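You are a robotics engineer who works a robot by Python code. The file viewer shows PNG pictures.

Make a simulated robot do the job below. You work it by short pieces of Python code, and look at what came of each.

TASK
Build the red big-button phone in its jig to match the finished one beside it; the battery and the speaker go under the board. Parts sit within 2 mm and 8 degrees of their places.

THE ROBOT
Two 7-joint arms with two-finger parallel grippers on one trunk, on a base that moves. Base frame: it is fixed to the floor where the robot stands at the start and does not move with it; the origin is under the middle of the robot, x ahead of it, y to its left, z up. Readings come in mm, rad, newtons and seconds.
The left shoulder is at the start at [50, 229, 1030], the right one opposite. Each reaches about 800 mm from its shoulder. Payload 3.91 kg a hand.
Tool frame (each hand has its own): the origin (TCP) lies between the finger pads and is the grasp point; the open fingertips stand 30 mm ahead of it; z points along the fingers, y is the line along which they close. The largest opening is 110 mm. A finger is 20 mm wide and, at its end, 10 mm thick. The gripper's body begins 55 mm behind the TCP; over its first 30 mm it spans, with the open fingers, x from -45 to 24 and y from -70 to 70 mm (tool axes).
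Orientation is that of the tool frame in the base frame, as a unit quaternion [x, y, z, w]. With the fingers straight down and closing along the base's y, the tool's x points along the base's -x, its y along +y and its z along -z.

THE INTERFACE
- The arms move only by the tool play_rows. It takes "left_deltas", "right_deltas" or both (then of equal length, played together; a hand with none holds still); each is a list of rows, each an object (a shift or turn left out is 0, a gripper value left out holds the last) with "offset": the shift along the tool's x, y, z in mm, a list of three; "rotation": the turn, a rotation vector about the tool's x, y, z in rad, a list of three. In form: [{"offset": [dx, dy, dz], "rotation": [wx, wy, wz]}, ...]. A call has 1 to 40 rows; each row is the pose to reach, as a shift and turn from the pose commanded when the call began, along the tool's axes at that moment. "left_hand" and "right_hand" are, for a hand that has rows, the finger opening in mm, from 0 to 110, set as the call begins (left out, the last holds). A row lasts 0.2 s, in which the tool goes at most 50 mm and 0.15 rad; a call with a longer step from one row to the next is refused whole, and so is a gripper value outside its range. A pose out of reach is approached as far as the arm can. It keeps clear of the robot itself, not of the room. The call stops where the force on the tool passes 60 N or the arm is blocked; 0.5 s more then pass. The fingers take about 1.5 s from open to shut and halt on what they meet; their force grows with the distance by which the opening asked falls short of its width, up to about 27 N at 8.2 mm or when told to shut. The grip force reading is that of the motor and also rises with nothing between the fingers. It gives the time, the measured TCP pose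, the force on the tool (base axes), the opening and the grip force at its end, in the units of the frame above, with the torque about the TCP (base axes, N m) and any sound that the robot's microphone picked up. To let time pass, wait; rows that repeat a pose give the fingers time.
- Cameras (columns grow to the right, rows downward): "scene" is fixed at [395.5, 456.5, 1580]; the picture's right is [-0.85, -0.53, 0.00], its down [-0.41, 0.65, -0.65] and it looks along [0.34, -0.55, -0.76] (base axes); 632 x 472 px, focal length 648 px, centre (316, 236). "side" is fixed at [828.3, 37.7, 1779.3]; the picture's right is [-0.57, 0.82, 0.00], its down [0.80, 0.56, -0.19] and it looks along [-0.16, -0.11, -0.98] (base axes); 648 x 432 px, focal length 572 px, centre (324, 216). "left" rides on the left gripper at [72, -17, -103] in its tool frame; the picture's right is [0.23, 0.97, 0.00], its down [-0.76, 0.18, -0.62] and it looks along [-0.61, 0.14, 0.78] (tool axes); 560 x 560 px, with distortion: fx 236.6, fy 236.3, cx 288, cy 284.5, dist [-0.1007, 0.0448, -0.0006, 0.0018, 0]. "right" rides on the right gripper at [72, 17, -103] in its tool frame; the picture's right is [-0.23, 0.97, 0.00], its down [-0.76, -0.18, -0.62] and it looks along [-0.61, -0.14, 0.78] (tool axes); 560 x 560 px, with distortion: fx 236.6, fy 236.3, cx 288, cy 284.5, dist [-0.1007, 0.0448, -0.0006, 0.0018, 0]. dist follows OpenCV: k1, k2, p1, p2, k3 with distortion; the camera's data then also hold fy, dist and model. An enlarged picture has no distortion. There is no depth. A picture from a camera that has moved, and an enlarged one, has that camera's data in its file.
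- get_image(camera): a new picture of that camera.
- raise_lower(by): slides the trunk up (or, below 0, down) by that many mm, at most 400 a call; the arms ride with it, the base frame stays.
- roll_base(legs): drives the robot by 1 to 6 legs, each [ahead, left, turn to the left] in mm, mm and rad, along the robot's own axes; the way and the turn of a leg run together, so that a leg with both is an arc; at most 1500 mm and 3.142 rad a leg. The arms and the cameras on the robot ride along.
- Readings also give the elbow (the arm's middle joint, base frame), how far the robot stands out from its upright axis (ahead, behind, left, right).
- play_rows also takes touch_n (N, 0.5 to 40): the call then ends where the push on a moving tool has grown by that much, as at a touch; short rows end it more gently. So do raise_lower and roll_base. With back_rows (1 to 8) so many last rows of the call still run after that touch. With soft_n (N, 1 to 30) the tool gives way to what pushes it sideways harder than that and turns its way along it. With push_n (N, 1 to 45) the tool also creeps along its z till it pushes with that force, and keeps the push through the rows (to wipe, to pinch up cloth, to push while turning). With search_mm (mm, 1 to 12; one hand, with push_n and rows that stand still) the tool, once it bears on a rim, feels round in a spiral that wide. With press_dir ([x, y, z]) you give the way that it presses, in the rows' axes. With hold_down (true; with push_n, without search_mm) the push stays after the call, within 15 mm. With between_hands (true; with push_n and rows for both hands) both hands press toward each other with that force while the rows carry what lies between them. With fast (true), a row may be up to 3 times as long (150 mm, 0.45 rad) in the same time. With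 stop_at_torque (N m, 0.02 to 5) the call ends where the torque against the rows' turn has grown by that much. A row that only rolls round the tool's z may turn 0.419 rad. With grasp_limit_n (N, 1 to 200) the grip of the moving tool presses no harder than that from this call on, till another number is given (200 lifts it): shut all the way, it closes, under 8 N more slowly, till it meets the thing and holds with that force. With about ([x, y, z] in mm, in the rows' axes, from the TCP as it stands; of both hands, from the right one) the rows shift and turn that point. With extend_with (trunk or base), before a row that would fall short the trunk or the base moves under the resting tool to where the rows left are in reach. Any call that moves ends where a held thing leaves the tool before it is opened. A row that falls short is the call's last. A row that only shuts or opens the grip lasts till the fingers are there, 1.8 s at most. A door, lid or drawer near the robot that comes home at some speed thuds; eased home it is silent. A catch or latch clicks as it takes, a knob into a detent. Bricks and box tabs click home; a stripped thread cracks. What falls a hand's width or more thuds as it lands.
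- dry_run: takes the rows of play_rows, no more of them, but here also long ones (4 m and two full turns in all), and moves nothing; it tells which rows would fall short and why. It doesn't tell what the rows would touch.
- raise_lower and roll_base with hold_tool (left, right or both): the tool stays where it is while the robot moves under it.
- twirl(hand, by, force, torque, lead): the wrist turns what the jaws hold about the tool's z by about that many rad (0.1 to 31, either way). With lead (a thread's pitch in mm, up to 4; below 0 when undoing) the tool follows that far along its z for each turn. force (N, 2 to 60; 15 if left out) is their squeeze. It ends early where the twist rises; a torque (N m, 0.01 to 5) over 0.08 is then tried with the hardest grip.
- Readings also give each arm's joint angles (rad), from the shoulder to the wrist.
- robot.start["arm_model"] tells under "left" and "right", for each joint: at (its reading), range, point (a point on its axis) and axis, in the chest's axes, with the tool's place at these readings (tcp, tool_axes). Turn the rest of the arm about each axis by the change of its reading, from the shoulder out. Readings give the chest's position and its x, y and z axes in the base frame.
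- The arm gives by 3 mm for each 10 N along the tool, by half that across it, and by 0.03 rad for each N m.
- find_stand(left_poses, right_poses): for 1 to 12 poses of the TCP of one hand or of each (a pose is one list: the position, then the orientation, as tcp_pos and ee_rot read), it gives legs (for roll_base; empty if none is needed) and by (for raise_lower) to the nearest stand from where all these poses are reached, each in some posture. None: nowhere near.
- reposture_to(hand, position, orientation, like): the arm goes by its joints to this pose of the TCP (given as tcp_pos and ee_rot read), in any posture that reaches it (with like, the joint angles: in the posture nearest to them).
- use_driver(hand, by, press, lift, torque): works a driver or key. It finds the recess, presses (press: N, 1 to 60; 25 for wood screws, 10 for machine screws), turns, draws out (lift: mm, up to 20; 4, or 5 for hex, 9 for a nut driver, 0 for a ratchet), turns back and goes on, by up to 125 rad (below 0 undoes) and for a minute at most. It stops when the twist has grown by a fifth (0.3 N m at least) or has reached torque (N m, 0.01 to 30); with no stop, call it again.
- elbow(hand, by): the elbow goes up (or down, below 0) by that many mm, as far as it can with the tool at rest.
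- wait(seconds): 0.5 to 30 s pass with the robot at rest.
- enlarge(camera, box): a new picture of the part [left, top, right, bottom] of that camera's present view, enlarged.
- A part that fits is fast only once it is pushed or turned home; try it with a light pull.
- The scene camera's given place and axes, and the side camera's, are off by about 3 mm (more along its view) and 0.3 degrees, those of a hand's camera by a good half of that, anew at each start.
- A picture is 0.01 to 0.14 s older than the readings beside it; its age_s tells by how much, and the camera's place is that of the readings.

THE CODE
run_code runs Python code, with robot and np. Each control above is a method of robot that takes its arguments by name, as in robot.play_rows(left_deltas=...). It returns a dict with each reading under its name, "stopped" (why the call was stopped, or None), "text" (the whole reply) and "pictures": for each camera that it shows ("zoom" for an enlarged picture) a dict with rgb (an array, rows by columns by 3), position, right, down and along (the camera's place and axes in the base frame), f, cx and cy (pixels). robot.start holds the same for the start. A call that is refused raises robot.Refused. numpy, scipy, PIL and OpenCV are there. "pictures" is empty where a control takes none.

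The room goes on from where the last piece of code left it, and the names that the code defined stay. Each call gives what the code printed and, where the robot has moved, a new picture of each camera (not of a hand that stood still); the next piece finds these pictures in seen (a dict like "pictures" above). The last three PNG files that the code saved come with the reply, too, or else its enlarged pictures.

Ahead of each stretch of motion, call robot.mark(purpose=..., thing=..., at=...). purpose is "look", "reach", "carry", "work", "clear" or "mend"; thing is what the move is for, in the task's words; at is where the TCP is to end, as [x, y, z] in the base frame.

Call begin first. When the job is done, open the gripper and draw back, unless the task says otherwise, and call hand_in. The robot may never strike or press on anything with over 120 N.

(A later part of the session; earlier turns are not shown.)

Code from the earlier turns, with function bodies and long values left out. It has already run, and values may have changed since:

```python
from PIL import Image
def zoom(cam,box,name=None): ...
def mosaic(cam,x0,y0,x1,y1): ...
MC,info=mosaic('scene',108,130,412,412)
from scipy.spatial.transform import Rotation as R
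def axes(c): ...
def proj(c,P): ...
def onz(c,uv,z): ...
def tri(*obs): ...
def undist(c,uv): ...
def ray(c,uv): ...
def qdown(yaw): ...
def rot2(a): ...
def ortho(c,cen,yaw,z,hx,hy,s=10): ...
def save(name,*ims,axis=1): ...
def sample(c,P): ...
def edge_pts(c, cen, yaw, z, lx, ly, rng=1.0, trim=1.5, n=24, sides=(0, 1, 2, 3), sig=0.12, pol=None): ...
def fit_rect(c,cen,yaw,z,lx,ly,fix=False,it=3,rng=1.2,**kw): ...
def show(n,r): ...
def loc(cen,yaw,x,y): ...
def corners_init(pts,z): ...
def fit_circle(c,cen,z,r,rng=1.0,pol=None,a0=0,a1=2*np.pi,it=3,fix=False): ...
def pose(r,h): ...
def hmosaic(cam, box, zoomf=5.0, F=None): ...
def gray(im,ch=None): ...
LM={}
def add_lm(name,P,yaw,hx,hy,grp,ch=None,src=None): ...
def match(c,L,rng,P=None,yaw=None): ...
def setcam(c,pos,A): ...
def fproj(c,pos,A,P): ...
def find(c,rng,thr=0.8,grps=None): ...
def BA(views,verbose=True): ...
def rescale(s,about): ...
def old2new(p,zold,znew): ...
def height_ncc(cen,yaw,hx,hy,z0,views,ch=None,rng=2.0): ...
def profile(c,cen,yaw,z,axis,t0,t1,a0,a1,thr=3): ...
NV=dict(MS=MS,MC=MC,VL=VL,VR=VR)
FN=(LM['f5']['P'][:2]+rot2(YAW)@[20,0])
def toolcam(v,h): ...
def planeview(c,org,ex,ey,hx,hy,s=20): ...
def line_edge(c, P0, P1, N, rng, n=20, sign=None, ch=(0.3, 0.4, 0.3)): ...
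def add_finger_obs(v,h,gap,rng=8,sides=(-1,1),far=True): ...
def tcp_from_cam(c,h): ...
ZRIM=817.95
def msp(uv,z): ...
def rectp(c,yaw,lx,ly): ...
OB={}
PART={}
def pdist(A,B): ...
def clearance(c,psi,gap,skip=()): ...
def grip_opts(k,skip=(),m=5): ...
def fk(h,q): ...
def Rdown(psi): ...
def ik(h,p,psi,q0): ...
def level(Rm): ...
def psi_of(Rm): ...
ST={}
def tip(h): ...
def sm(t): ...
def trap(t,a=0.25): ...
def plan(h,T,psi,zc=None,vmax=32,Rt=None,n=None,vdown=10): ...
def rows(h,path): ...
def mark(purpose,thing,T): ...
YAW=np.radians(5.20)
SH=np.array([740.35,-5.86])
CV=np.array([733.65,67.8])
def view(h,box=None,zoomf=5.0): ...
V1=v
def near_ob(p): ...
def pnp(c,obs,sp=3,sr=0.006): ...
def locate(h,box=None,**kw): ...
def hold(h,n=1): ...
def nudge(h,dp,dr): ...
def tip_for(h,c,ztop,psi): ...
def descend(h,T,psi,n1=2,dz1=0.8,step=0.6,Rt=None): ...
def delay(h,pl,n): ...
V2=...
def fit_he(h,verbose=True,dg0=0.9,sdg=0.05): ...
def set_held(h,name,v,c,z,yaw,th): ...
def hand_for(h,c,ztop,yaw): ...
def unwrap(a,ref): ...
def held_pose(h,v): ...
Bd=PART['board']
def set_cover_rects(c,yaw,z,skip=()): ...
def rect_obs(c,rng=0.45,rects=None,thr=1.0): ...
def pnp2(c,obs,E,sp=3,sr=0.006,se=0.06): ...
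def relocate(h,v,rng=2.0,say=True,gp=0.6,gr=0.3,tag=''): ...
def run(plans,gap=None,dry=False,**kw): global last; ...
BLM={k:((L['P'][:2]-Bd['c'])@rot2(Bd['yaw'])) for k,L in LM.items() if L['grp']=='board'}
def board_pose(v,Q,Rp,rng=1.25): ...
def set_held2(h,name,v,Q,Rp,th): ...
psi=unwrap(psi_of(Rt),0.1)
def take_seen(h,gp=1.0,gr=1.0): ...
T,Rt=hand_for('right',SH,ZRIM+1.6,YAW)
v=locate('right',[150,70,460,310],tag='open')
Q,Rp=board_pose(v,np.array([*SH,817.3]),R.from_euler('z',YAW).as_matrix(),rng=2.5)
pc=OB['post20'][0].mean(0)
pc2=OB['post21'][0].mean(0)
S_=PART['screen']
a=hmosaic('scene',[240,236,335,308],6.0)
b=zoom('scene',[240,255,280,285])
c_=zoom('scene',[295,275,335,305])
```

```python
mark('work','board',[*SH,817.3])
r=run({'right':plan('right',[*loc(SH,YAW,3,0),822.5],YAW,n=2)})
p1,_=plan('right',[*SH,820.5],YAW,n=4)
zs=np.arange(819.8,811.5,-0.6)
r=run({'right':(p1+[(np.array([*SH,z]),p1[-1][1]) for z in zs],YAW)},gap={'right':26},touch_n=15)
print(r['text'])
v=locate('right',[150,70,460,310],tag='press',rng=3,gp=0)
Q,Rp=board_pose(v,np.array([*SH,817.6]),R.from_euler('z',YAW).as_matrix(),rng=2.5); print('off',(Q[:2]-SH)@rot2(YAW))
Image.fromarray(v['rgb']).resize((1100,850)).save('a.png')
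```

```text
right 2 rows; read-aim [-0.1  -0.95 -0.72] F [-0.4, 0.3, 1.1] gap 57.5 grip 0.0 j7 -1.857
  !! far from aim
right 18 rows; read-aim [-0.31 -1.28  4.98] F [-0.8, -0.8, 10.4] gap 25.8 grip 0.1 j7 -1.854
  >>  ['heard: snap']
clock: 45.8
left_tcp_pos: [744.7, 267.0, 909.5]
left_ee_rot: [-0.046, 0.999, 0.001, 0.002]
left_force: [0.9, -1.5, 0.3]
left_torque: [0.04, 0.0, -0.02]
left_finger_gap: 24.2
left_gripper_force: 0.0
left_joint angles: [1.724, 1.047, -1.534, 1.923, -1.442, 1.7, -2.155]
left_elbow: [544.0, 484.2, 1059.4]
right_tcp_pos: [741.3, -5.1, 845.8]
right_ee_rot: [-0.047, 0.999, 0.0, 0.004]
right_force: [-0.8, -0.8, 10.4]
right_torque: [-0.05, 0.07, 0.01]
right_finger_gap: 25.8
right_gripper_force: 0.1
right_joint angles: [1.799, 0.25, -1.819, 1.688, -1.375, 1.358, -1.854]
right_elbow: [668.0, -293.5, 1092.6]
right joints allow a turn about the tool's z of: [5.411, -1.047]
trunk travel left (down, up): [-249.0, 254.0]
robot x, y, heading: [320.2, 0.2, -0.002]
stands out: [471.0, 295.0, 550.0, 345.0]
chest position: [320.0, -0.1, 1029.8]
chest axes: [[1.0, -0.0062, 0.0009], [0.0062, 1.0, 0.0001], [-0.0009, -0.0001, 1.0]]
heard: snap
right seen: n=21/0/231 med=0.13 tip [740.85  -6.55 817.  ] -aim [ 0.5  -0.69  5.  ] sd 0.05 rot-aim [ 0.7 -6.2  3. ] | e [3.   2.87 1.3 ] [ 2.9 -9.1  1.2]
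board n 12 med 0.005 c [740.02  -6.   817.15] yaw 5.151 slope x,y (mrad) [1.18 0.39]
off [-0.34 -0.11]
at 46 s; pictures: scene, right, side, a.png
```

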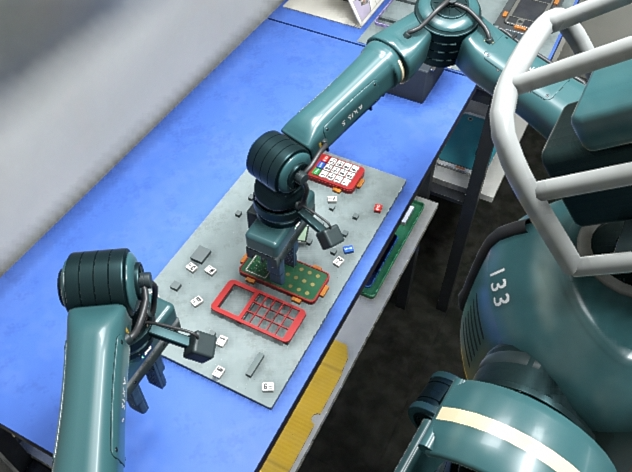

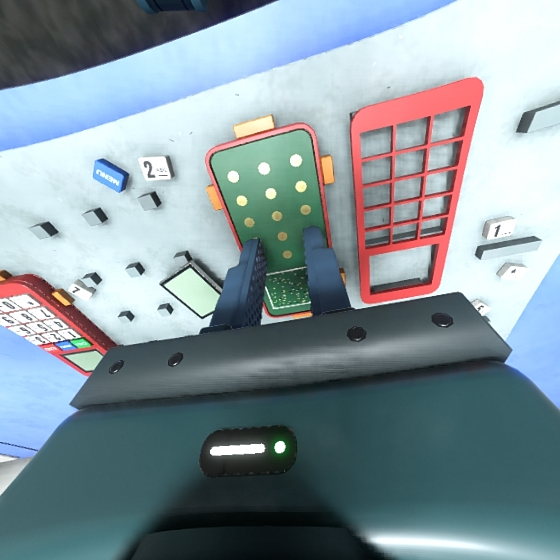

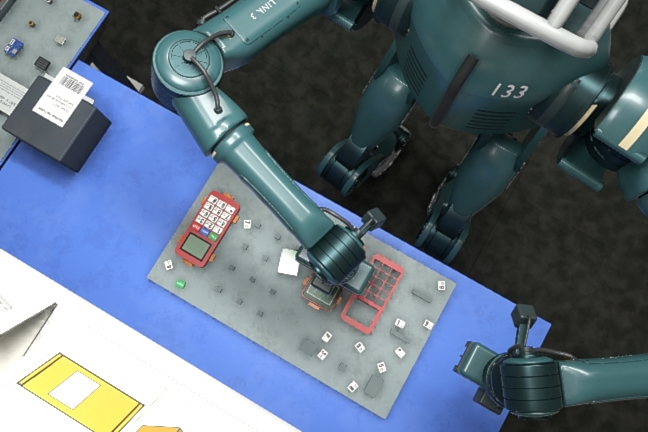

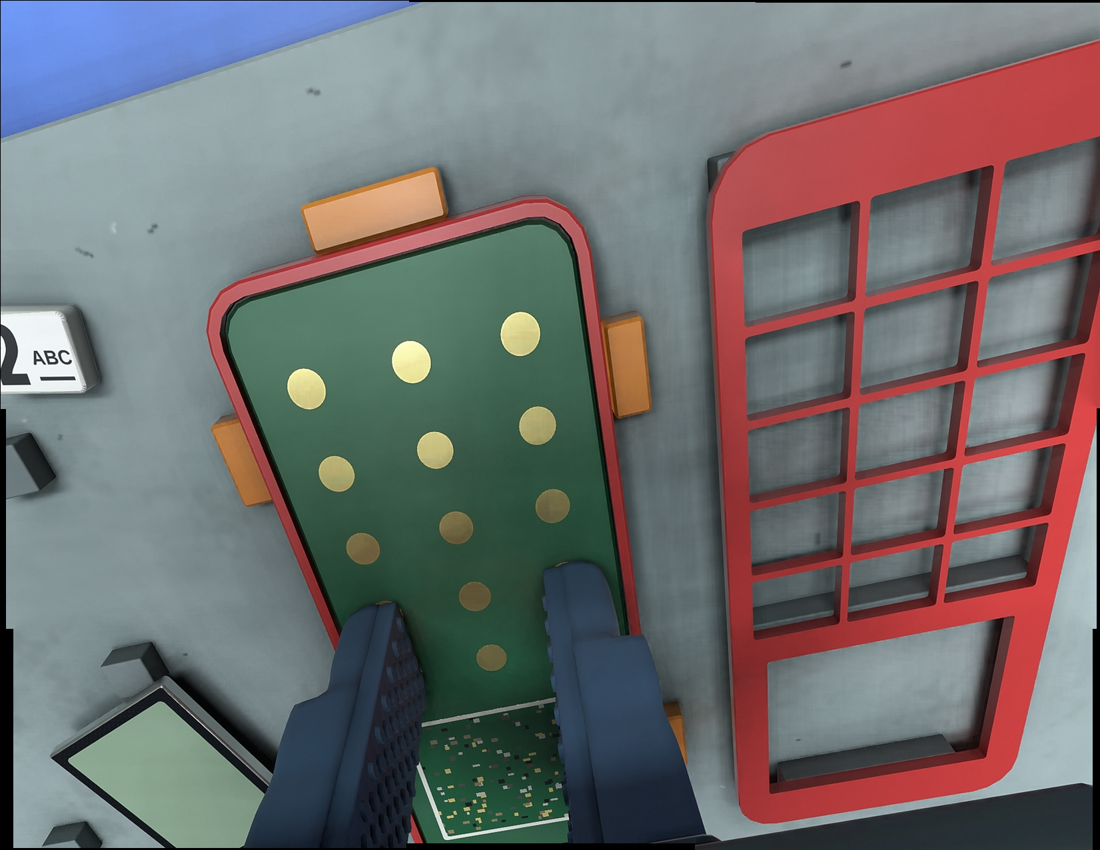

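```python
def reset_to_aim(h):
    T,Rm=ST[h]['aim']; ST[h]['p']=T-30*ST[h]['R'][:,2]
reset_to_aim('right')
BOARD=(Q.copy(),Rp.copy())
S_['c']=np.array([769.5,-76.05]); S_['yaw']=np.radians(114.68-180)
mark('reach','screen',[*S_['c'],817.7])
pl=plan('right',[*S_['c'],826],S_['yaw'],zc=836,vmax=24,vdown=5)
print([round(p[0][2],1) for p in pl[0]],[round(np.linalg.norm(p[0][:2]-SH),1) for p in pl[0]])
# rise clear of the board before the fingers open
T0=tip('right'); up=[(T0+[0,0,d],ST['right']['R'].copy()) for d in (6,12)]
r=run({'right':(up,ST['right']['psi'])})
r=run({'right':plan('right',[*S_['c'],826],S_['yaw'],zc=834,vmax=24,vdown=5)},gap={'right':49.5})
v=locate('right',[150,90,430,310],tag='hover',gp=0.7,gr=0.5,rng=2.5); Image.fromarray(v['rgb']).resize((1100,850)).save('a.png')
f=show('screen',fit_rect(v,S_['c'],S_['yaw'],820,28.7,38.8,rng=1.0,trim=3,pol=(-1,-1,-1)))
```

```text
[np.float64(813.8), np.float64(818.2), np.float64(824.0), np.float64(829.8), np.float64(834.2), np.float64(836.0), np.float64(836.0), np.float64(836.0), np.float64(836.0), np.float64(836.0), np.float64(836.0), np.float64(836.0), np.float64(836.0), np.float64(834.4), np.float64(831.0), np.float64(827.6), np.float64(826.0)] [np.float64(0.0), np.float64(0.0), np.float64(0.0), np.float64(0.0), np.float64(2.3), np.float64(9.2), np.float64(17.4), np.float64(25.7), np.float64(33.9), np.float64(42.1), np.float64(50.3), np.float64(58.6), np.float64(66.8), np.float64(73.7), np.float64(76.0), np.float64(76.0), np.float64(76.0)]
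right 2 rows; read-aim [0.83 0.19 0.08] F [0.7, 1.2, 0.3] gap 25.8 grip 0.1 j7 -1.854
right 14 rows; read-aim [1.33 0.68 0.18] F [-0.4, 0.1, -0.3] gap 49.9 grip 0.1 j7 -0.806
right seen: n=40/1/0 med=0.81 tip [770.12 -76.39 825.4 ] -aim [ 0.62 -0.34 -0.6 ] sd 0.08 rot-aim [ 3.2  4.  -1.7] | e [3.11 1.86 0.69] [ 5.7 -0.8 -2.7]
screen     c=(769.50,-76.03) yaw=-65.31 size=28.54x38.71 e=0.003
at 50 s; pictures: scene, right, side, a.png
```

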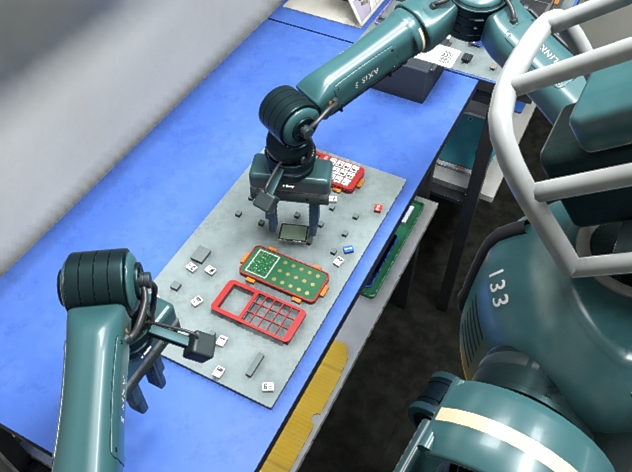

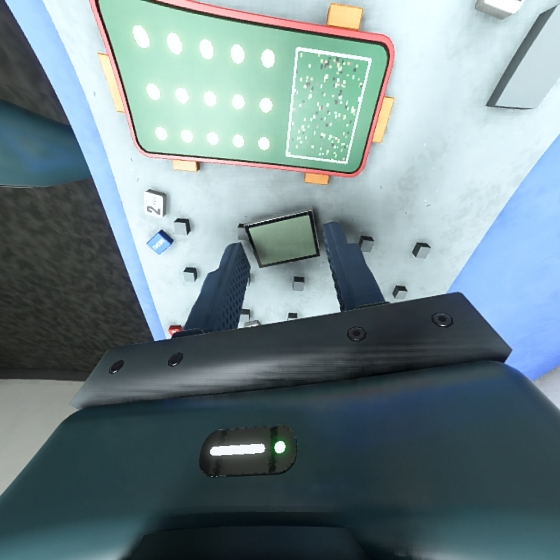

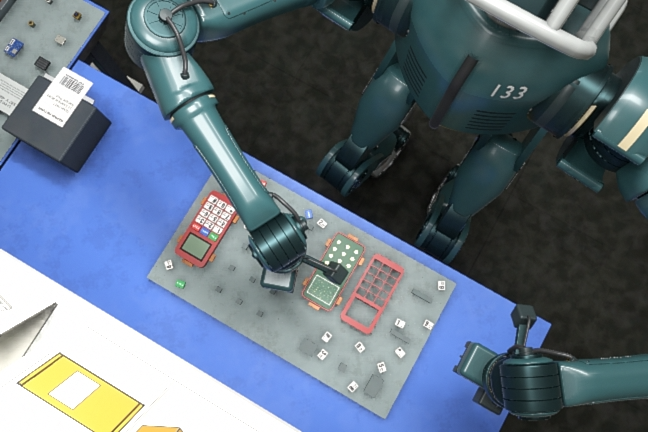

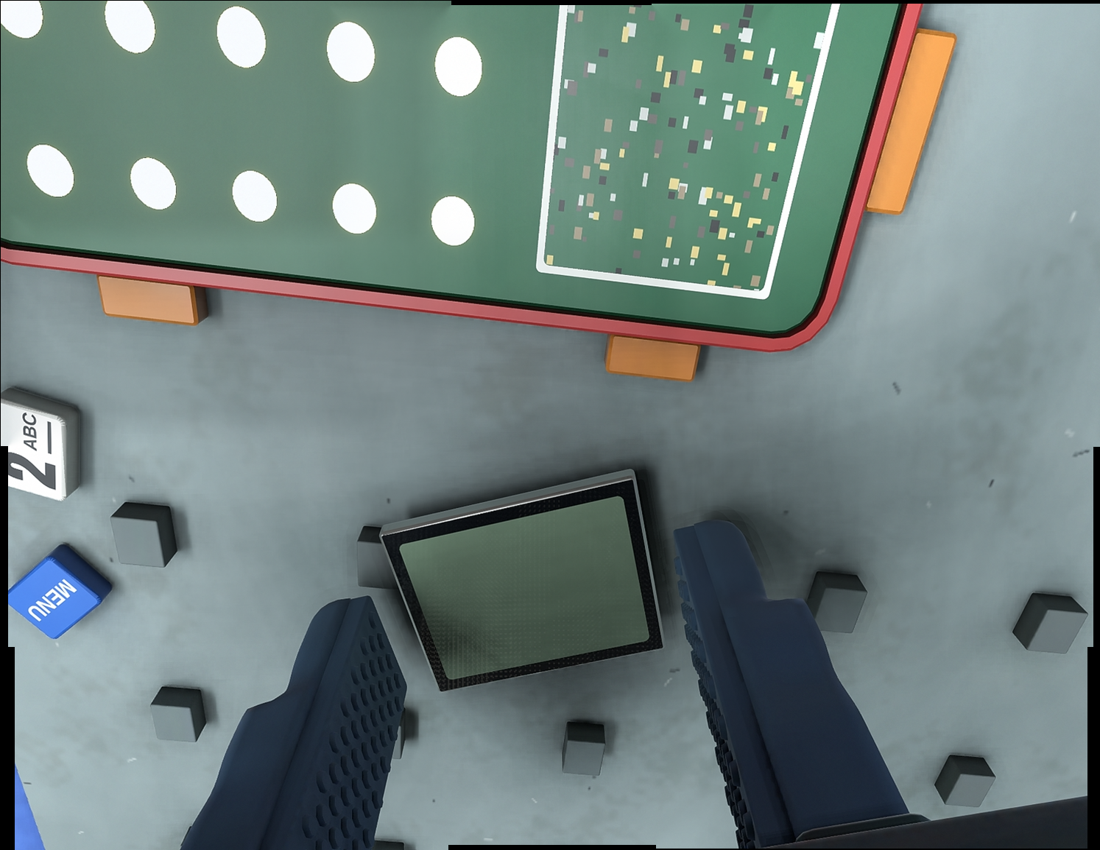

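```python
Q,Rp=board_pose(v,*BOARD); print('off',(Q[:2]-SH)@rot2(YAW))
a=hmosaic('scene',[240,236,335,308],6.0); setcam(a,MC['position'],axes(MC)); Q2,Rp2=board_pose(a,*BOARD)
r=run({'right':plan('right',[*S_['c'],817.5],S_['yaw'],n=4)})
v=locate('right',[150,90,430,310],tag='down')
if abs(v['tip'][2]-817.5)<0.7 and np.linalg.norm(v['tip'][:2]-S_['c'])<1.2:
    r=run({'right':plan('right',[*S_['c'],817.5],S_['yaw'],n=1)},gap={'right':0},grasp_limit_n=9)
    v=locate('right',[150,90,430,310],tag='close')
    f=show('screen',fit_rect(v,S_['c'],S_['yaw'],820,28.6,38.8,rng=1.2,trim=3,pol=(-1,-1,-1)))
    set_held('right','screen',v,f[:2],820.0,f[2],4.05)
Image.fromarray(v['rgb'][550:1100,400:1200]).save('a.png')
```

```text
board n 10 med 0.008 c [740.04  -5.91 817.24] yaw 5.144 slope x,y (mrad) [-2.18 -1.93]
off [-0.31 -0.02]
board n 19 med 0.009 c [740.14  -6.01 817.16] yaw 5.136 slope x,y (mrad) [-0.21 -0.04]
right 4 rows; read-aim [0.45 0.34 0.05] F [-0.1, 0.1, 0.2] gap 49.9 grip 0.0 j7 -0.803
right seen: n=27/1/0 med=0.48 tip [769.8  -75.95 817.61] -aim [0.3  0.1  0.11] sd 0.1 rot-aim [ 3.6  6.3 -1.9] | e [3.37 1.98 0.98] [ 7.7  3.6 -3.6]
right 1 rows; read-aim [-0.04 -1.36 -0.93] F [-0.5, 0.0, -0.8] gap 43.8 grip 6.6 j7 -0.798
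right seen: n=27/1/0 med=0.64 tip [768.84 -76.49 817.81] -aim [-0.66 -0.44  0.31] sd 0.11 rot-aim [ 5.4 -1.7  0.4] | e [2.47 1.39 1.24] [10.6 -2.6 -2. ]
screen     c=(768.94,-76.53) yaw=-65.27 size=28.59x38.79 e=0.004
in hand [-0.07  0.08 27.81] yaw rel 0.028409307818399718
at 52 s; pictures: scene, right, side, a.png
```

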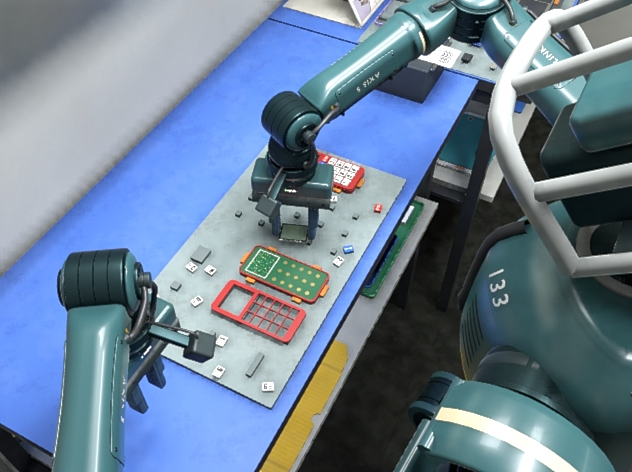

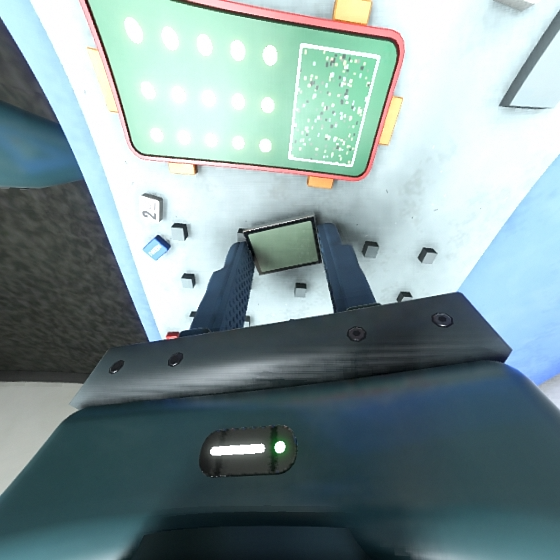

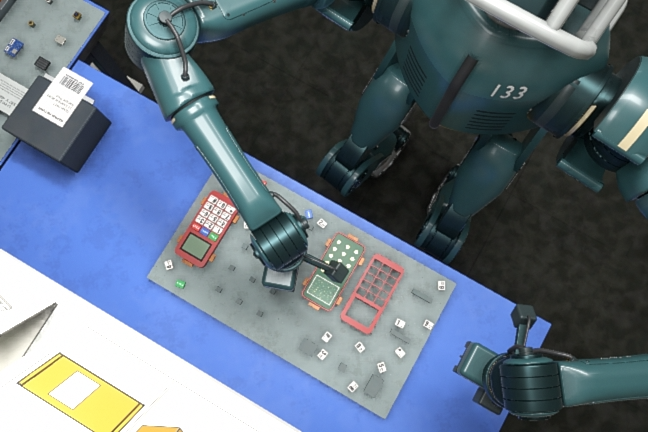

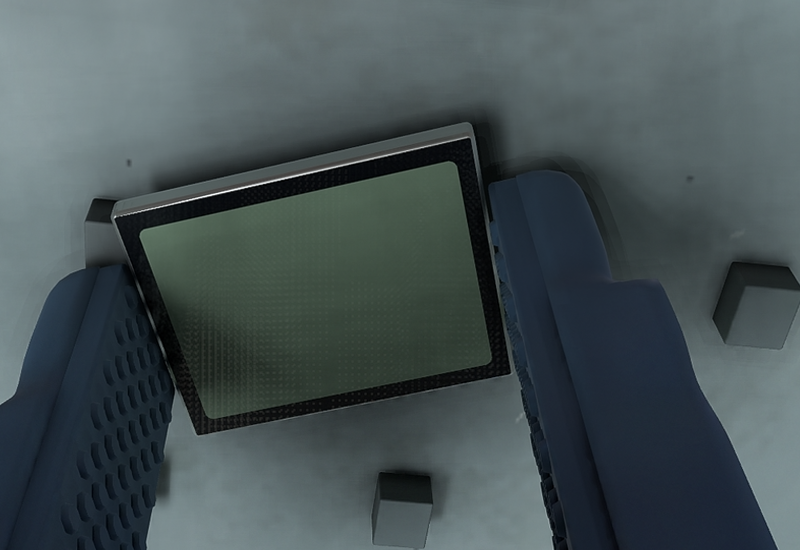

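```python
OB.pop('screen')
BC=np.array([740.13,-6.0]); BY=np.radians(5.14); ZB=817.17
for k,l in BLM.items():
    LM[k]['P']=np.array([*loc(BC,BY,*l),ZB]); LM[k]['yaw']=LM[k]['yaw']-Bd['yaw']+BY; LM[k]['on']=not k.startswith('bc'); LM[k]['sig']=0.04
Bd['yaw_old']=Bd['yaw']; Bd['yaw']=BY
SC=loc(SH,YAW,35.9,-0.05)
T,Rt=hand_for('right',SC,ZB+4.05+3.2,YAW); psi=unwrap(psi_of(Rt),0.1)
mark('carry','screen',T-[0,0,3])
r=run({'right':plan('right',T,psi,zc=830,Rt=Rt,vmax=20,vdown=4)})
def screen_now(v):
    Q,yw,Rp=held_pose('right',v); f,e=fit_rect(v,Q,yw,Q[2],28.6,38.8,rng=.9,trim=3,pol=(-1,-1,-1))
    print('screen z',round(Q[2],2),'off',(f[:2]-SC)@rot2(YAW),'yaw',round(np.degrees(f[2]),2),'size',f[3:],'slip',f[:2]-Q[:2]); return f
v=locate('right',[170,90,450,310],tag='carry',gp=0.6,gr=0.4); f=screen_now(v); Image.fromarray(v['rgb']).resize((1100,850)).save('a.png')
```

```text
right 15 rows; read-aim [-1.41 -0.35 -0.09] F [-0.1, 0.4, 0.1] gap 43.5 grip 7.2 j7 -1.972
right seen: n=27/14/137 med=0.18 tip [776.19  -2.75 821.42] -aim [ 0.16 -0.01 -0.81] sd 0.04 rot-aim [ 1.1 -1.   4.4] | e [2.88 1.58 0.3 ] [ 7.9 -2.4  2.2]
screen z 823.61 off [ 0.16 -0.02] yaw 5.41 size [28.62 38.79] slip [0.01 0.01]
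at 55 s; pictures: scene, right, side, a.png
```

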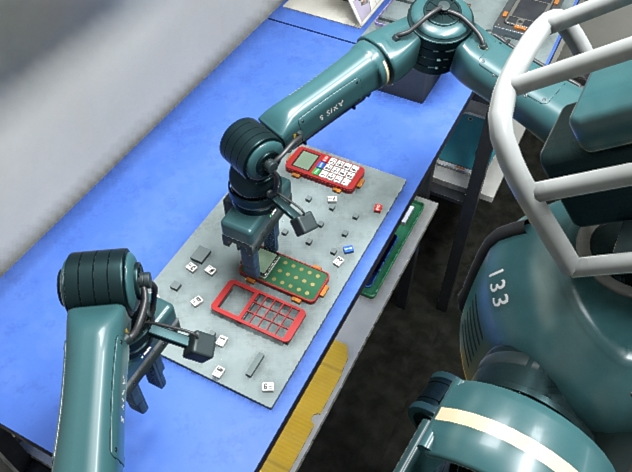

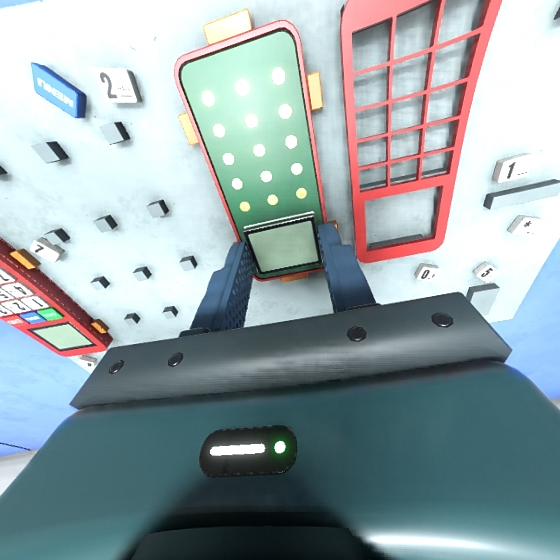

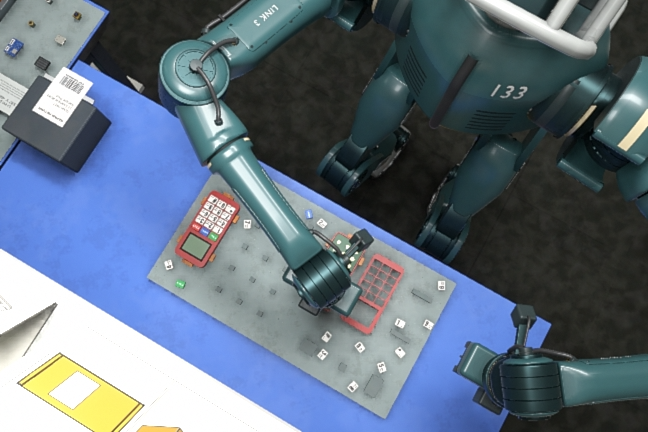

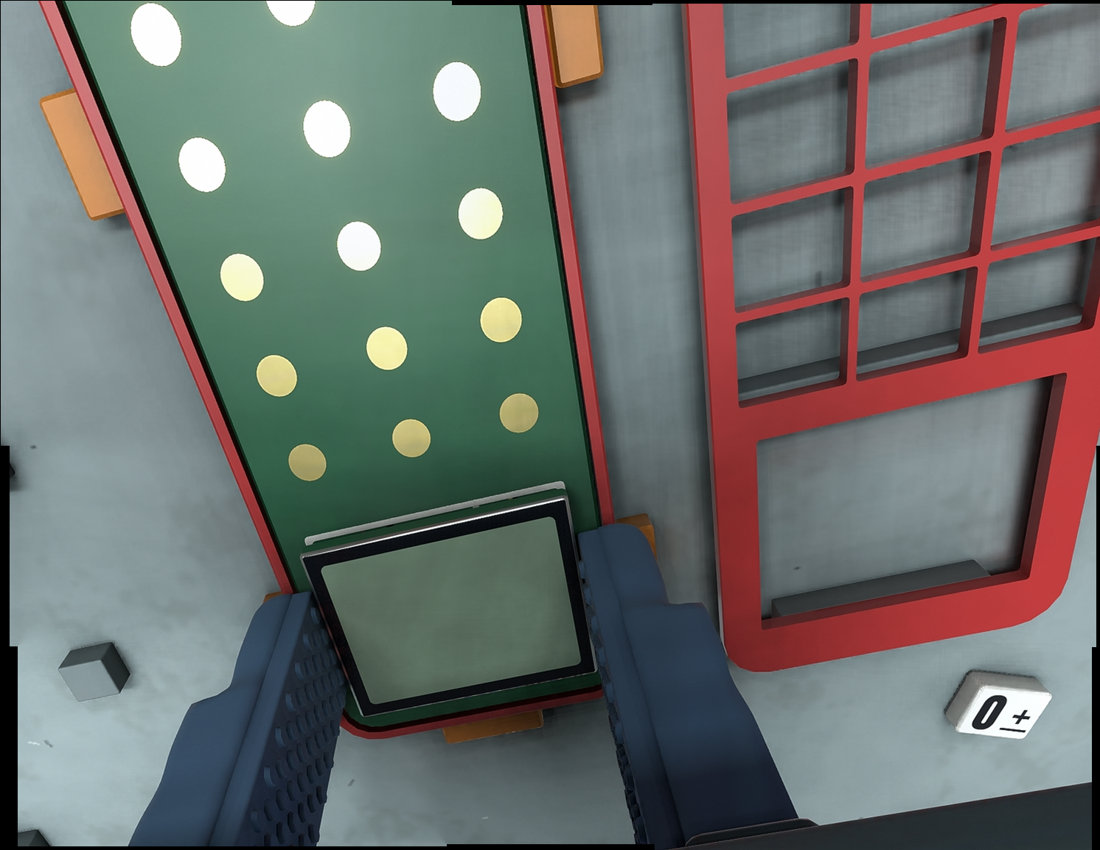

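```python
T,Rt=hand_for('right',SC,ZB+4.05-0.5,YAW)
r=run({'right':descend('right',T,psi,n1=1,dz1=0.4,step=0.5,Rt=Rt)},touch_n=2.0)
v=locate('right',[170,90,450,310],tag='touch',gp=0.6,gr=0.3); f=screen_now(v)
Image.fromarray(v['rgb'][550:1100,350:1150]).save('a.png')
```

```text
right 7 rows; read-aim [ 0.85 -0.95  1.89] F [0.0, -1.2, 1.3] gap 43.5 grip 7.6 j7 -1.97
right seen: n=29/14/134 med=0.18 tip [776.2   -2.58 819.84] -aim [0.17 0.15 1.31] sd 0.04 rot-aim [ 1.6 -1.7  3.6] | e [2.95 1.71 1.94] [ 8.8 -3.5  3.1]
screen z 822.03 off [0.19 0.14] yaw 5.35 size [28.63 38.79] slip [0.01 0.01]
at 57 s; pictures: scene, side, a.png
```

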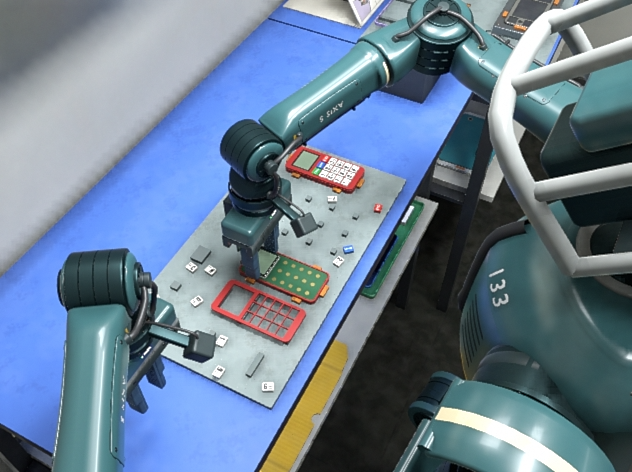

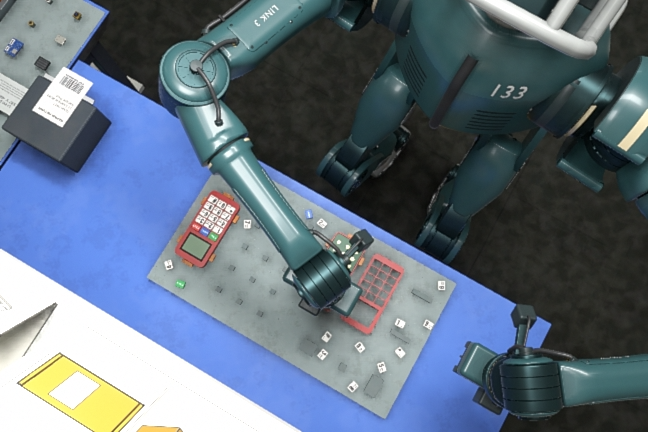

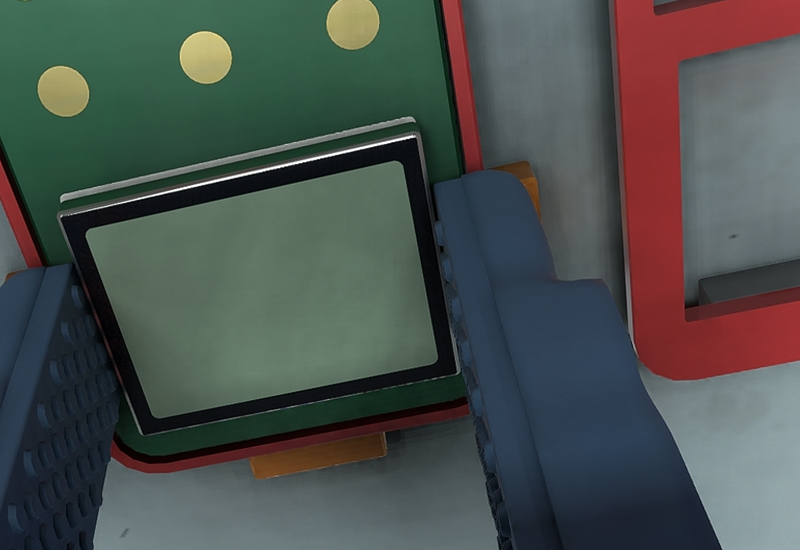

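```python
def push(h,dz,step=0.7,**kw):
    T0=tip(h); n=int(np.ceil(abs(dz)/step))
    return run({h:([(T0+[0,0,dz*(i+1)/n],ST[h]['R'].copy()) for i in range(n)],ST[h]['psi'])},**kw)
nudge('right',np.array([0,0,-0.6*1.31]),np.zeros(3))
mark('work','screen',tip('right'))
r=push('right',-3.2,touch_n=9); reset_to_aim('right') if not r['stopped'] else None
v=locate('right',[170,90,450,310],tag='press',gp=0,gr=0,rng=3); f=screen_now(v)
for z in (821.2,822): show(f'z={z}',fit_rect(v,SC,YAW,z,28.6,38.8,rng=.9,trim=3,pol=(-1,-1,-1)))
print(SC); Image.fromarray(v['rgb'][550:1100,350:1150]).save('a.png')
```

```text
right 5 rows; read-aim [ 0.26 -0.9   2.52] F [-0.1, -0.5, 6.3] gap 43.5 grip 7.8 j7 -1.972
  >>  ['heard: snap']
right seen: n=23/14/132 med=0.27 tip [776.09  -2.72 818.79] -aim [-0.03 -0.06  3.46] sd 0.05 rot-aim [ 0.5 -1.6  2.4] | e [2.82 1.59 4.09] [ 8.2 -3.9  3. ]
screen z 820.98 off [ 0.11 -0.02] yaw 5.35 size [28.59 38.81] slip [ 0.06 -0.02]
z=821.2    c=(776.09,-2.64) yaw=5.35 size=28.54x38.75 e=0.003
z=822      c=(775.64,-2.57) yaw=5.35 size=28.37x38.51 e=0.003
[776.11  -2.66]
at 58 s; pictures: scene, side, a.png
```

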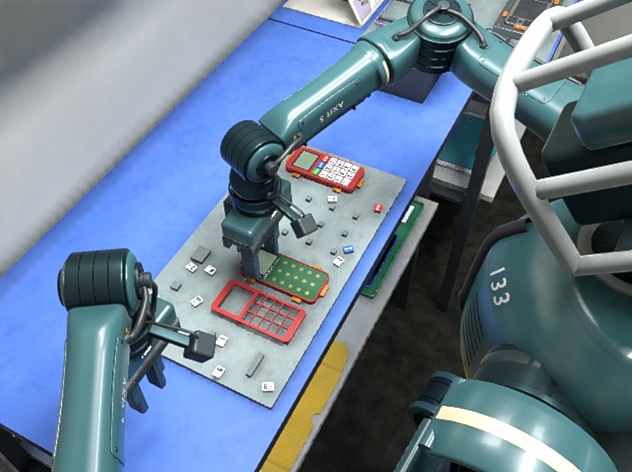

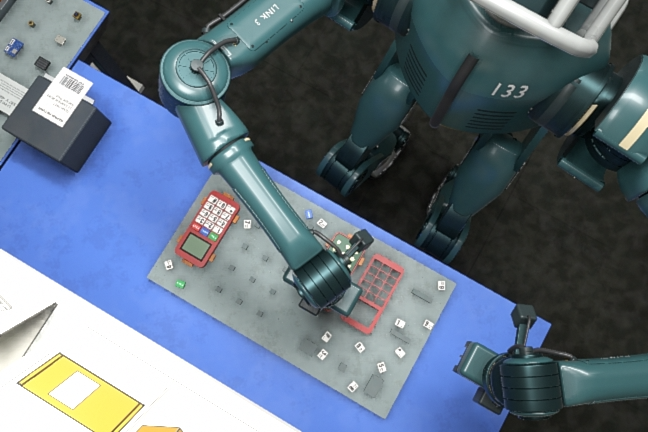

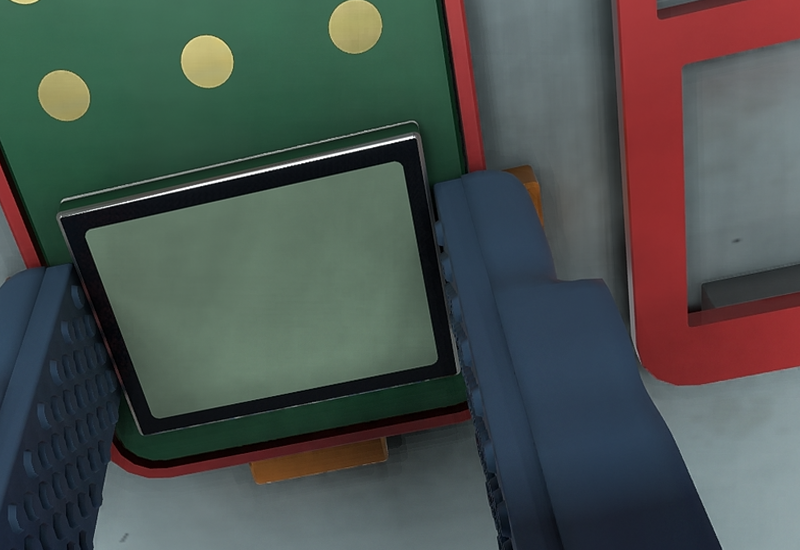

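```python
T0=tip('right'); Rm=ST['right']['R'].copy()
r=run({'right':([(T0+[0,0,d],Rm) for d in (1.8,3.4,4.4,4.4,4.4)],ST['right']['psi'])})
print([l for l in r['text'].split('\n') if 'force' in l and 'right' in l])
v=locate('right',[170,90,450,310],tag='pull',gp=0,gr=0,rng=3); f=screen_now(v)
Image.fromarray(v['rgb'][550:1100,350:1150]).save('a.png')
```

```text
right 5 rows; read-aim [-0.54 -1.05  0.3 ] F [0.8, -0.3, -0.4] gap 43.5 grip 7.7 j7 -1.97
['right_force: [0.8, -0.3, -0.4]', 'right_mean force: [-0.42, 0.02, -0.52]', 'right_gripper_force: 7.7']
right seen: n=27/14/125 med=0.33 tip [776.04  -2.61 819.35] -aim [-0.08  0.05 -0.38] sd 0.04 rot-aim [ 1.3 -1.7  2.9] | e [2.77 1.67 0.25] [ 9.  -4.   3.5]
screen z 821.54 off [0.07 0.12] yaw 5.36 size [28.6  38.81] slip [0.06 0.  ]
at 59 s; pictures: scene, side, a.png
```

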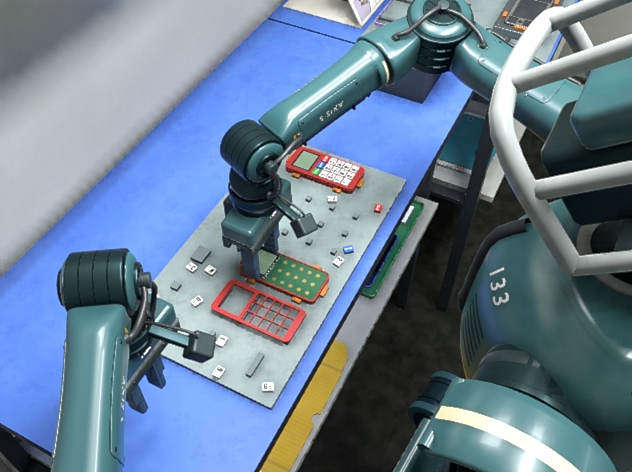

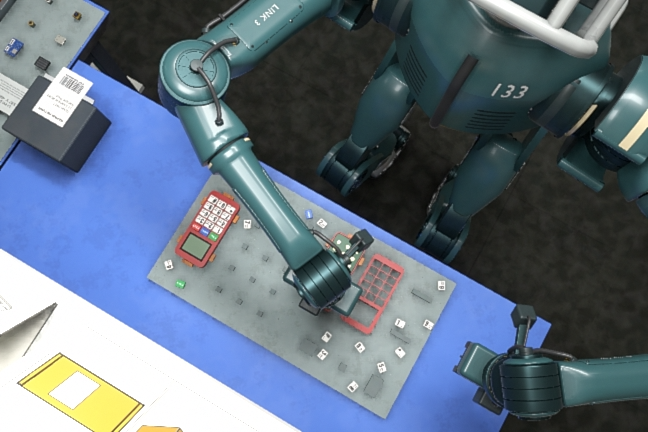

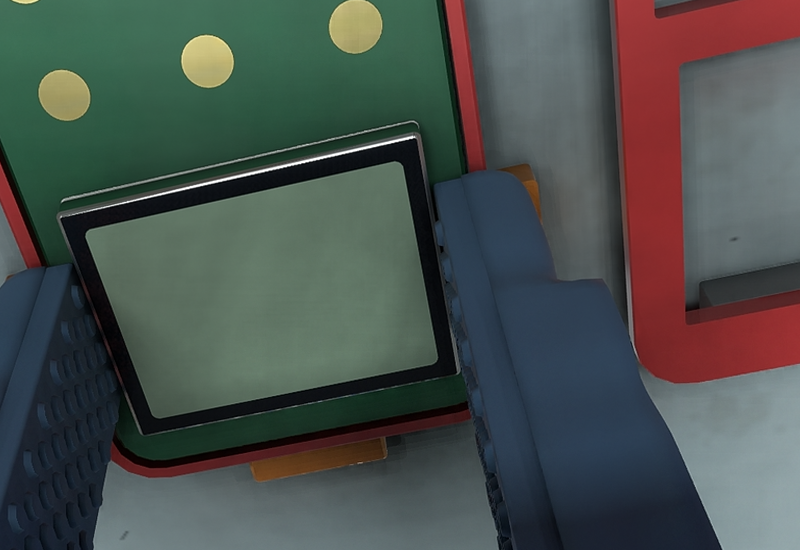

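```python
def cam_static(h,v):
    on={k:L['on'] for k,L in LM.items()}
    for k in BLM: LM[k]['on']=False
    o=find(v,0.625,0.84); pnp2(v,o,rect_obs(v))
    for k in on: LM[k]['on']=on[k]
    v['tool']=tcp_from_cam(v,h)
cam_static('right',v); Q,Rp=board_pose(v,np.array([*BC,ZB]),R.from_euler('z',BY).as_matrix()); print('board height under screen',Q[2]+36*Rp[2,0]); f=screen_now(v)
mark('clear','screen',tip('right'))
r=run({'right':plan('right',tip('right')-[0,0,0.5],ST['right']['psi'],n=1,Rt=ST['right']['R'])},gap={'right':50})
v=locate('right',[170,90,450,310],tag='open',gp=0.3,gr=0.3,rng=3)
cam_static('right',v); Q,Rp=board_pose(v,np.array([*BC,ZB]),R.from_euler('z',BY).as_matrix())
for z in (821.2,821.6): f=show(f'z={z}',fit_rect(v,SC,YAW,z,28.6,38.8,rng=.9,trim=3,pol=(-1,-1,-1))); print((f[:2]-SH)@rot2(YAW))
Image.fromarray(v['rgb'][550:1100,350:1150]).save('a.png')
```

```text
board n 13 med 0.005 c [740.04  -5.73 817.82] yaw 5.203 slope x,y (mrad) [-1.52  1.01]
board height under screen 817.7641516035903
screen z 821.58 off [0.05 0.17] yaw 5.36 size [28.6  38.81] slip [0.06 0.  ]
right 1 rows; read-aim [-0.42 -0.74  0.8 ] F [-0.1, -1.1, -0.3] gap 50.7 grip 0.1 j7 -1.97
right seen: n=27/14/134 med=0.37 tip [776.06  -2.7  819.76] -aim [-0.06 -0.04  0.54] sd 0.05 rot-aim [ 0.6 -0.2  2.5] | e [2.84 1.61 1.16] [ 8.3 -2.5  3.1]
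board n 13 med 0.007 c [740.15  -5.72 817.21] yaw 5.21 slope x,y (mrad) [ 1.07 -0.54]
z=821.2    c=(776.16,-2.47) yaw=5.38 size=28.61x38.77 e=0.002
[35.97  0.13]
z=821.6    c=(775.94,-2.43) yaw=5.38 size=28.52x38.65 e=0.002
[35.75  0.19]
at 60 s; pictures: scene, right, side, a.png
```

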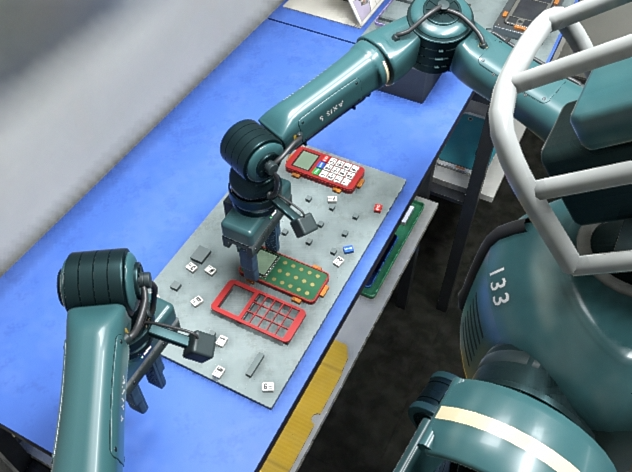

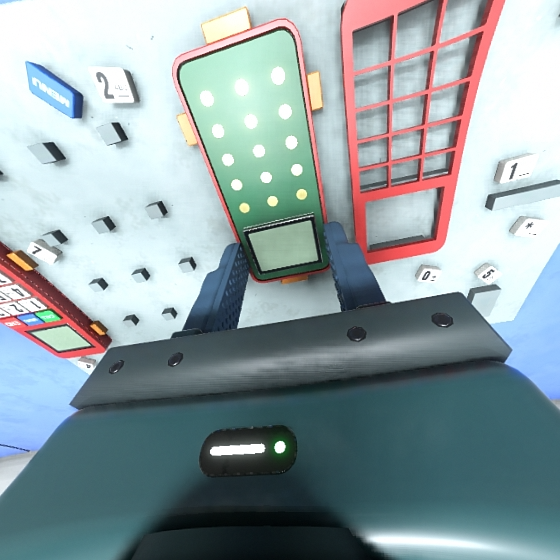

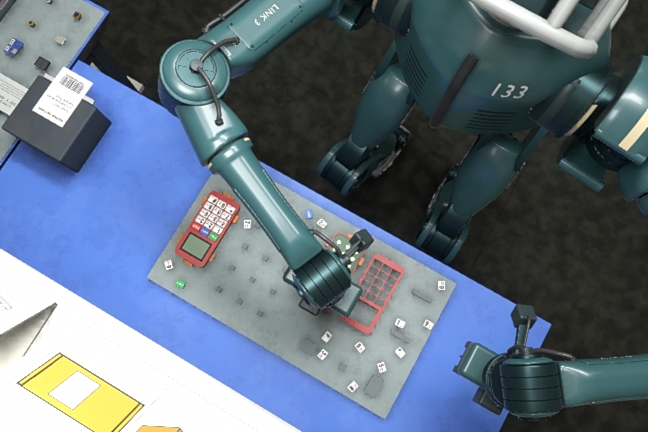

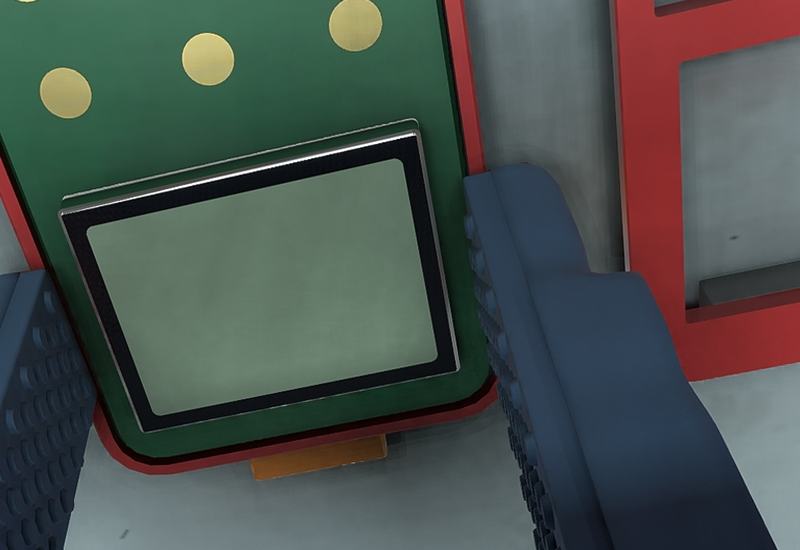

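```python
def set_board(c,yaw,z):
    global BC,BY,ZB
    for k,l in BLM.items():
        LM[k]['P']=np.array([*loc(c,yaw,*l),z]); LM[k]['yaw']+=yaw-Bd['yaw']
    Bd['yaw']=yaw; BC=np.array(c[:2]); BY=yaw; ZB=z
set_board(Q[:2],np.radians(5.21),817.18)
mark('reach','front cover',[*CV,816.5])
r=run({'right':plan('right',[*CV,825],YAW,zc=831,vmax=22,vdown=4)},gap={'right':64})
v=locate('right',[110,70,420,310],tag='hover',gp=0.7,gr=0.4); Image.fromarray(v['rgb']).resize((1240,960)).save('a.png')
cam_static('right',v); Q,Rp=board_pose(v,np.array([*BC,ZB]),R.from_euler('z',BY).as_matrix())
f=show('screen',fit_rect(v,SC,YAW,821.2,28.6,38.8,rng=.9,trim=3,pol=(-1,-1,-1)))
for nm,ax,args in (('+y',1,(-28,-15,22,37)),('-y',1,(-30,-15,-32,-22)),('-x',0,(12,19,-66,-56))): print(nm,*profile(v,SH,YAW,ZRIM,ax,*args))
```

```text
right 9 rows; read-aim [0.88 1.29 1.15] F [0.3, -0.2, 0.0] gap 64.6 grip 0.0 j7 -1.808
right seen: n=60/14/240 med=0.17 tip [734.15  68.43 825.23] -aim [0.5  0.63 0.23] sd 0.02 rot-aim [-3.8 -2.5  1.8] | e [3.31 2.4  1.02] [ 4.  -4.8  3.1]
board n 14 med 0.004 c [740.12  -5.66 817.25] yaw 5.191 slope x,y (mrad) [-0.28  1.29]
screen     c=(775.62,-2.10) yaw=5.74 size=27.88x39.36 e=0.206
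+y 0.463 [(26.34, 4), (26.6, 37), (27.1, 51), (28.72, 18), (29.26, 22), (32.86, 18), (33.52, 6)]
-y 0.869 [(-28.52, 41), (-26.78, 66), (-25.36, 53), (-25.06, 7)]
-x -0.075 [(-63.64, 11), (-63.46, 17), (-63.16, 21), (-62.72, 26), (-62.52, 3), (-61.12, 78), (-60.8, 14), (-60.26, 48), (-60.06, 4)]
at 62 s; pictures: scene, right, side, a.png
```

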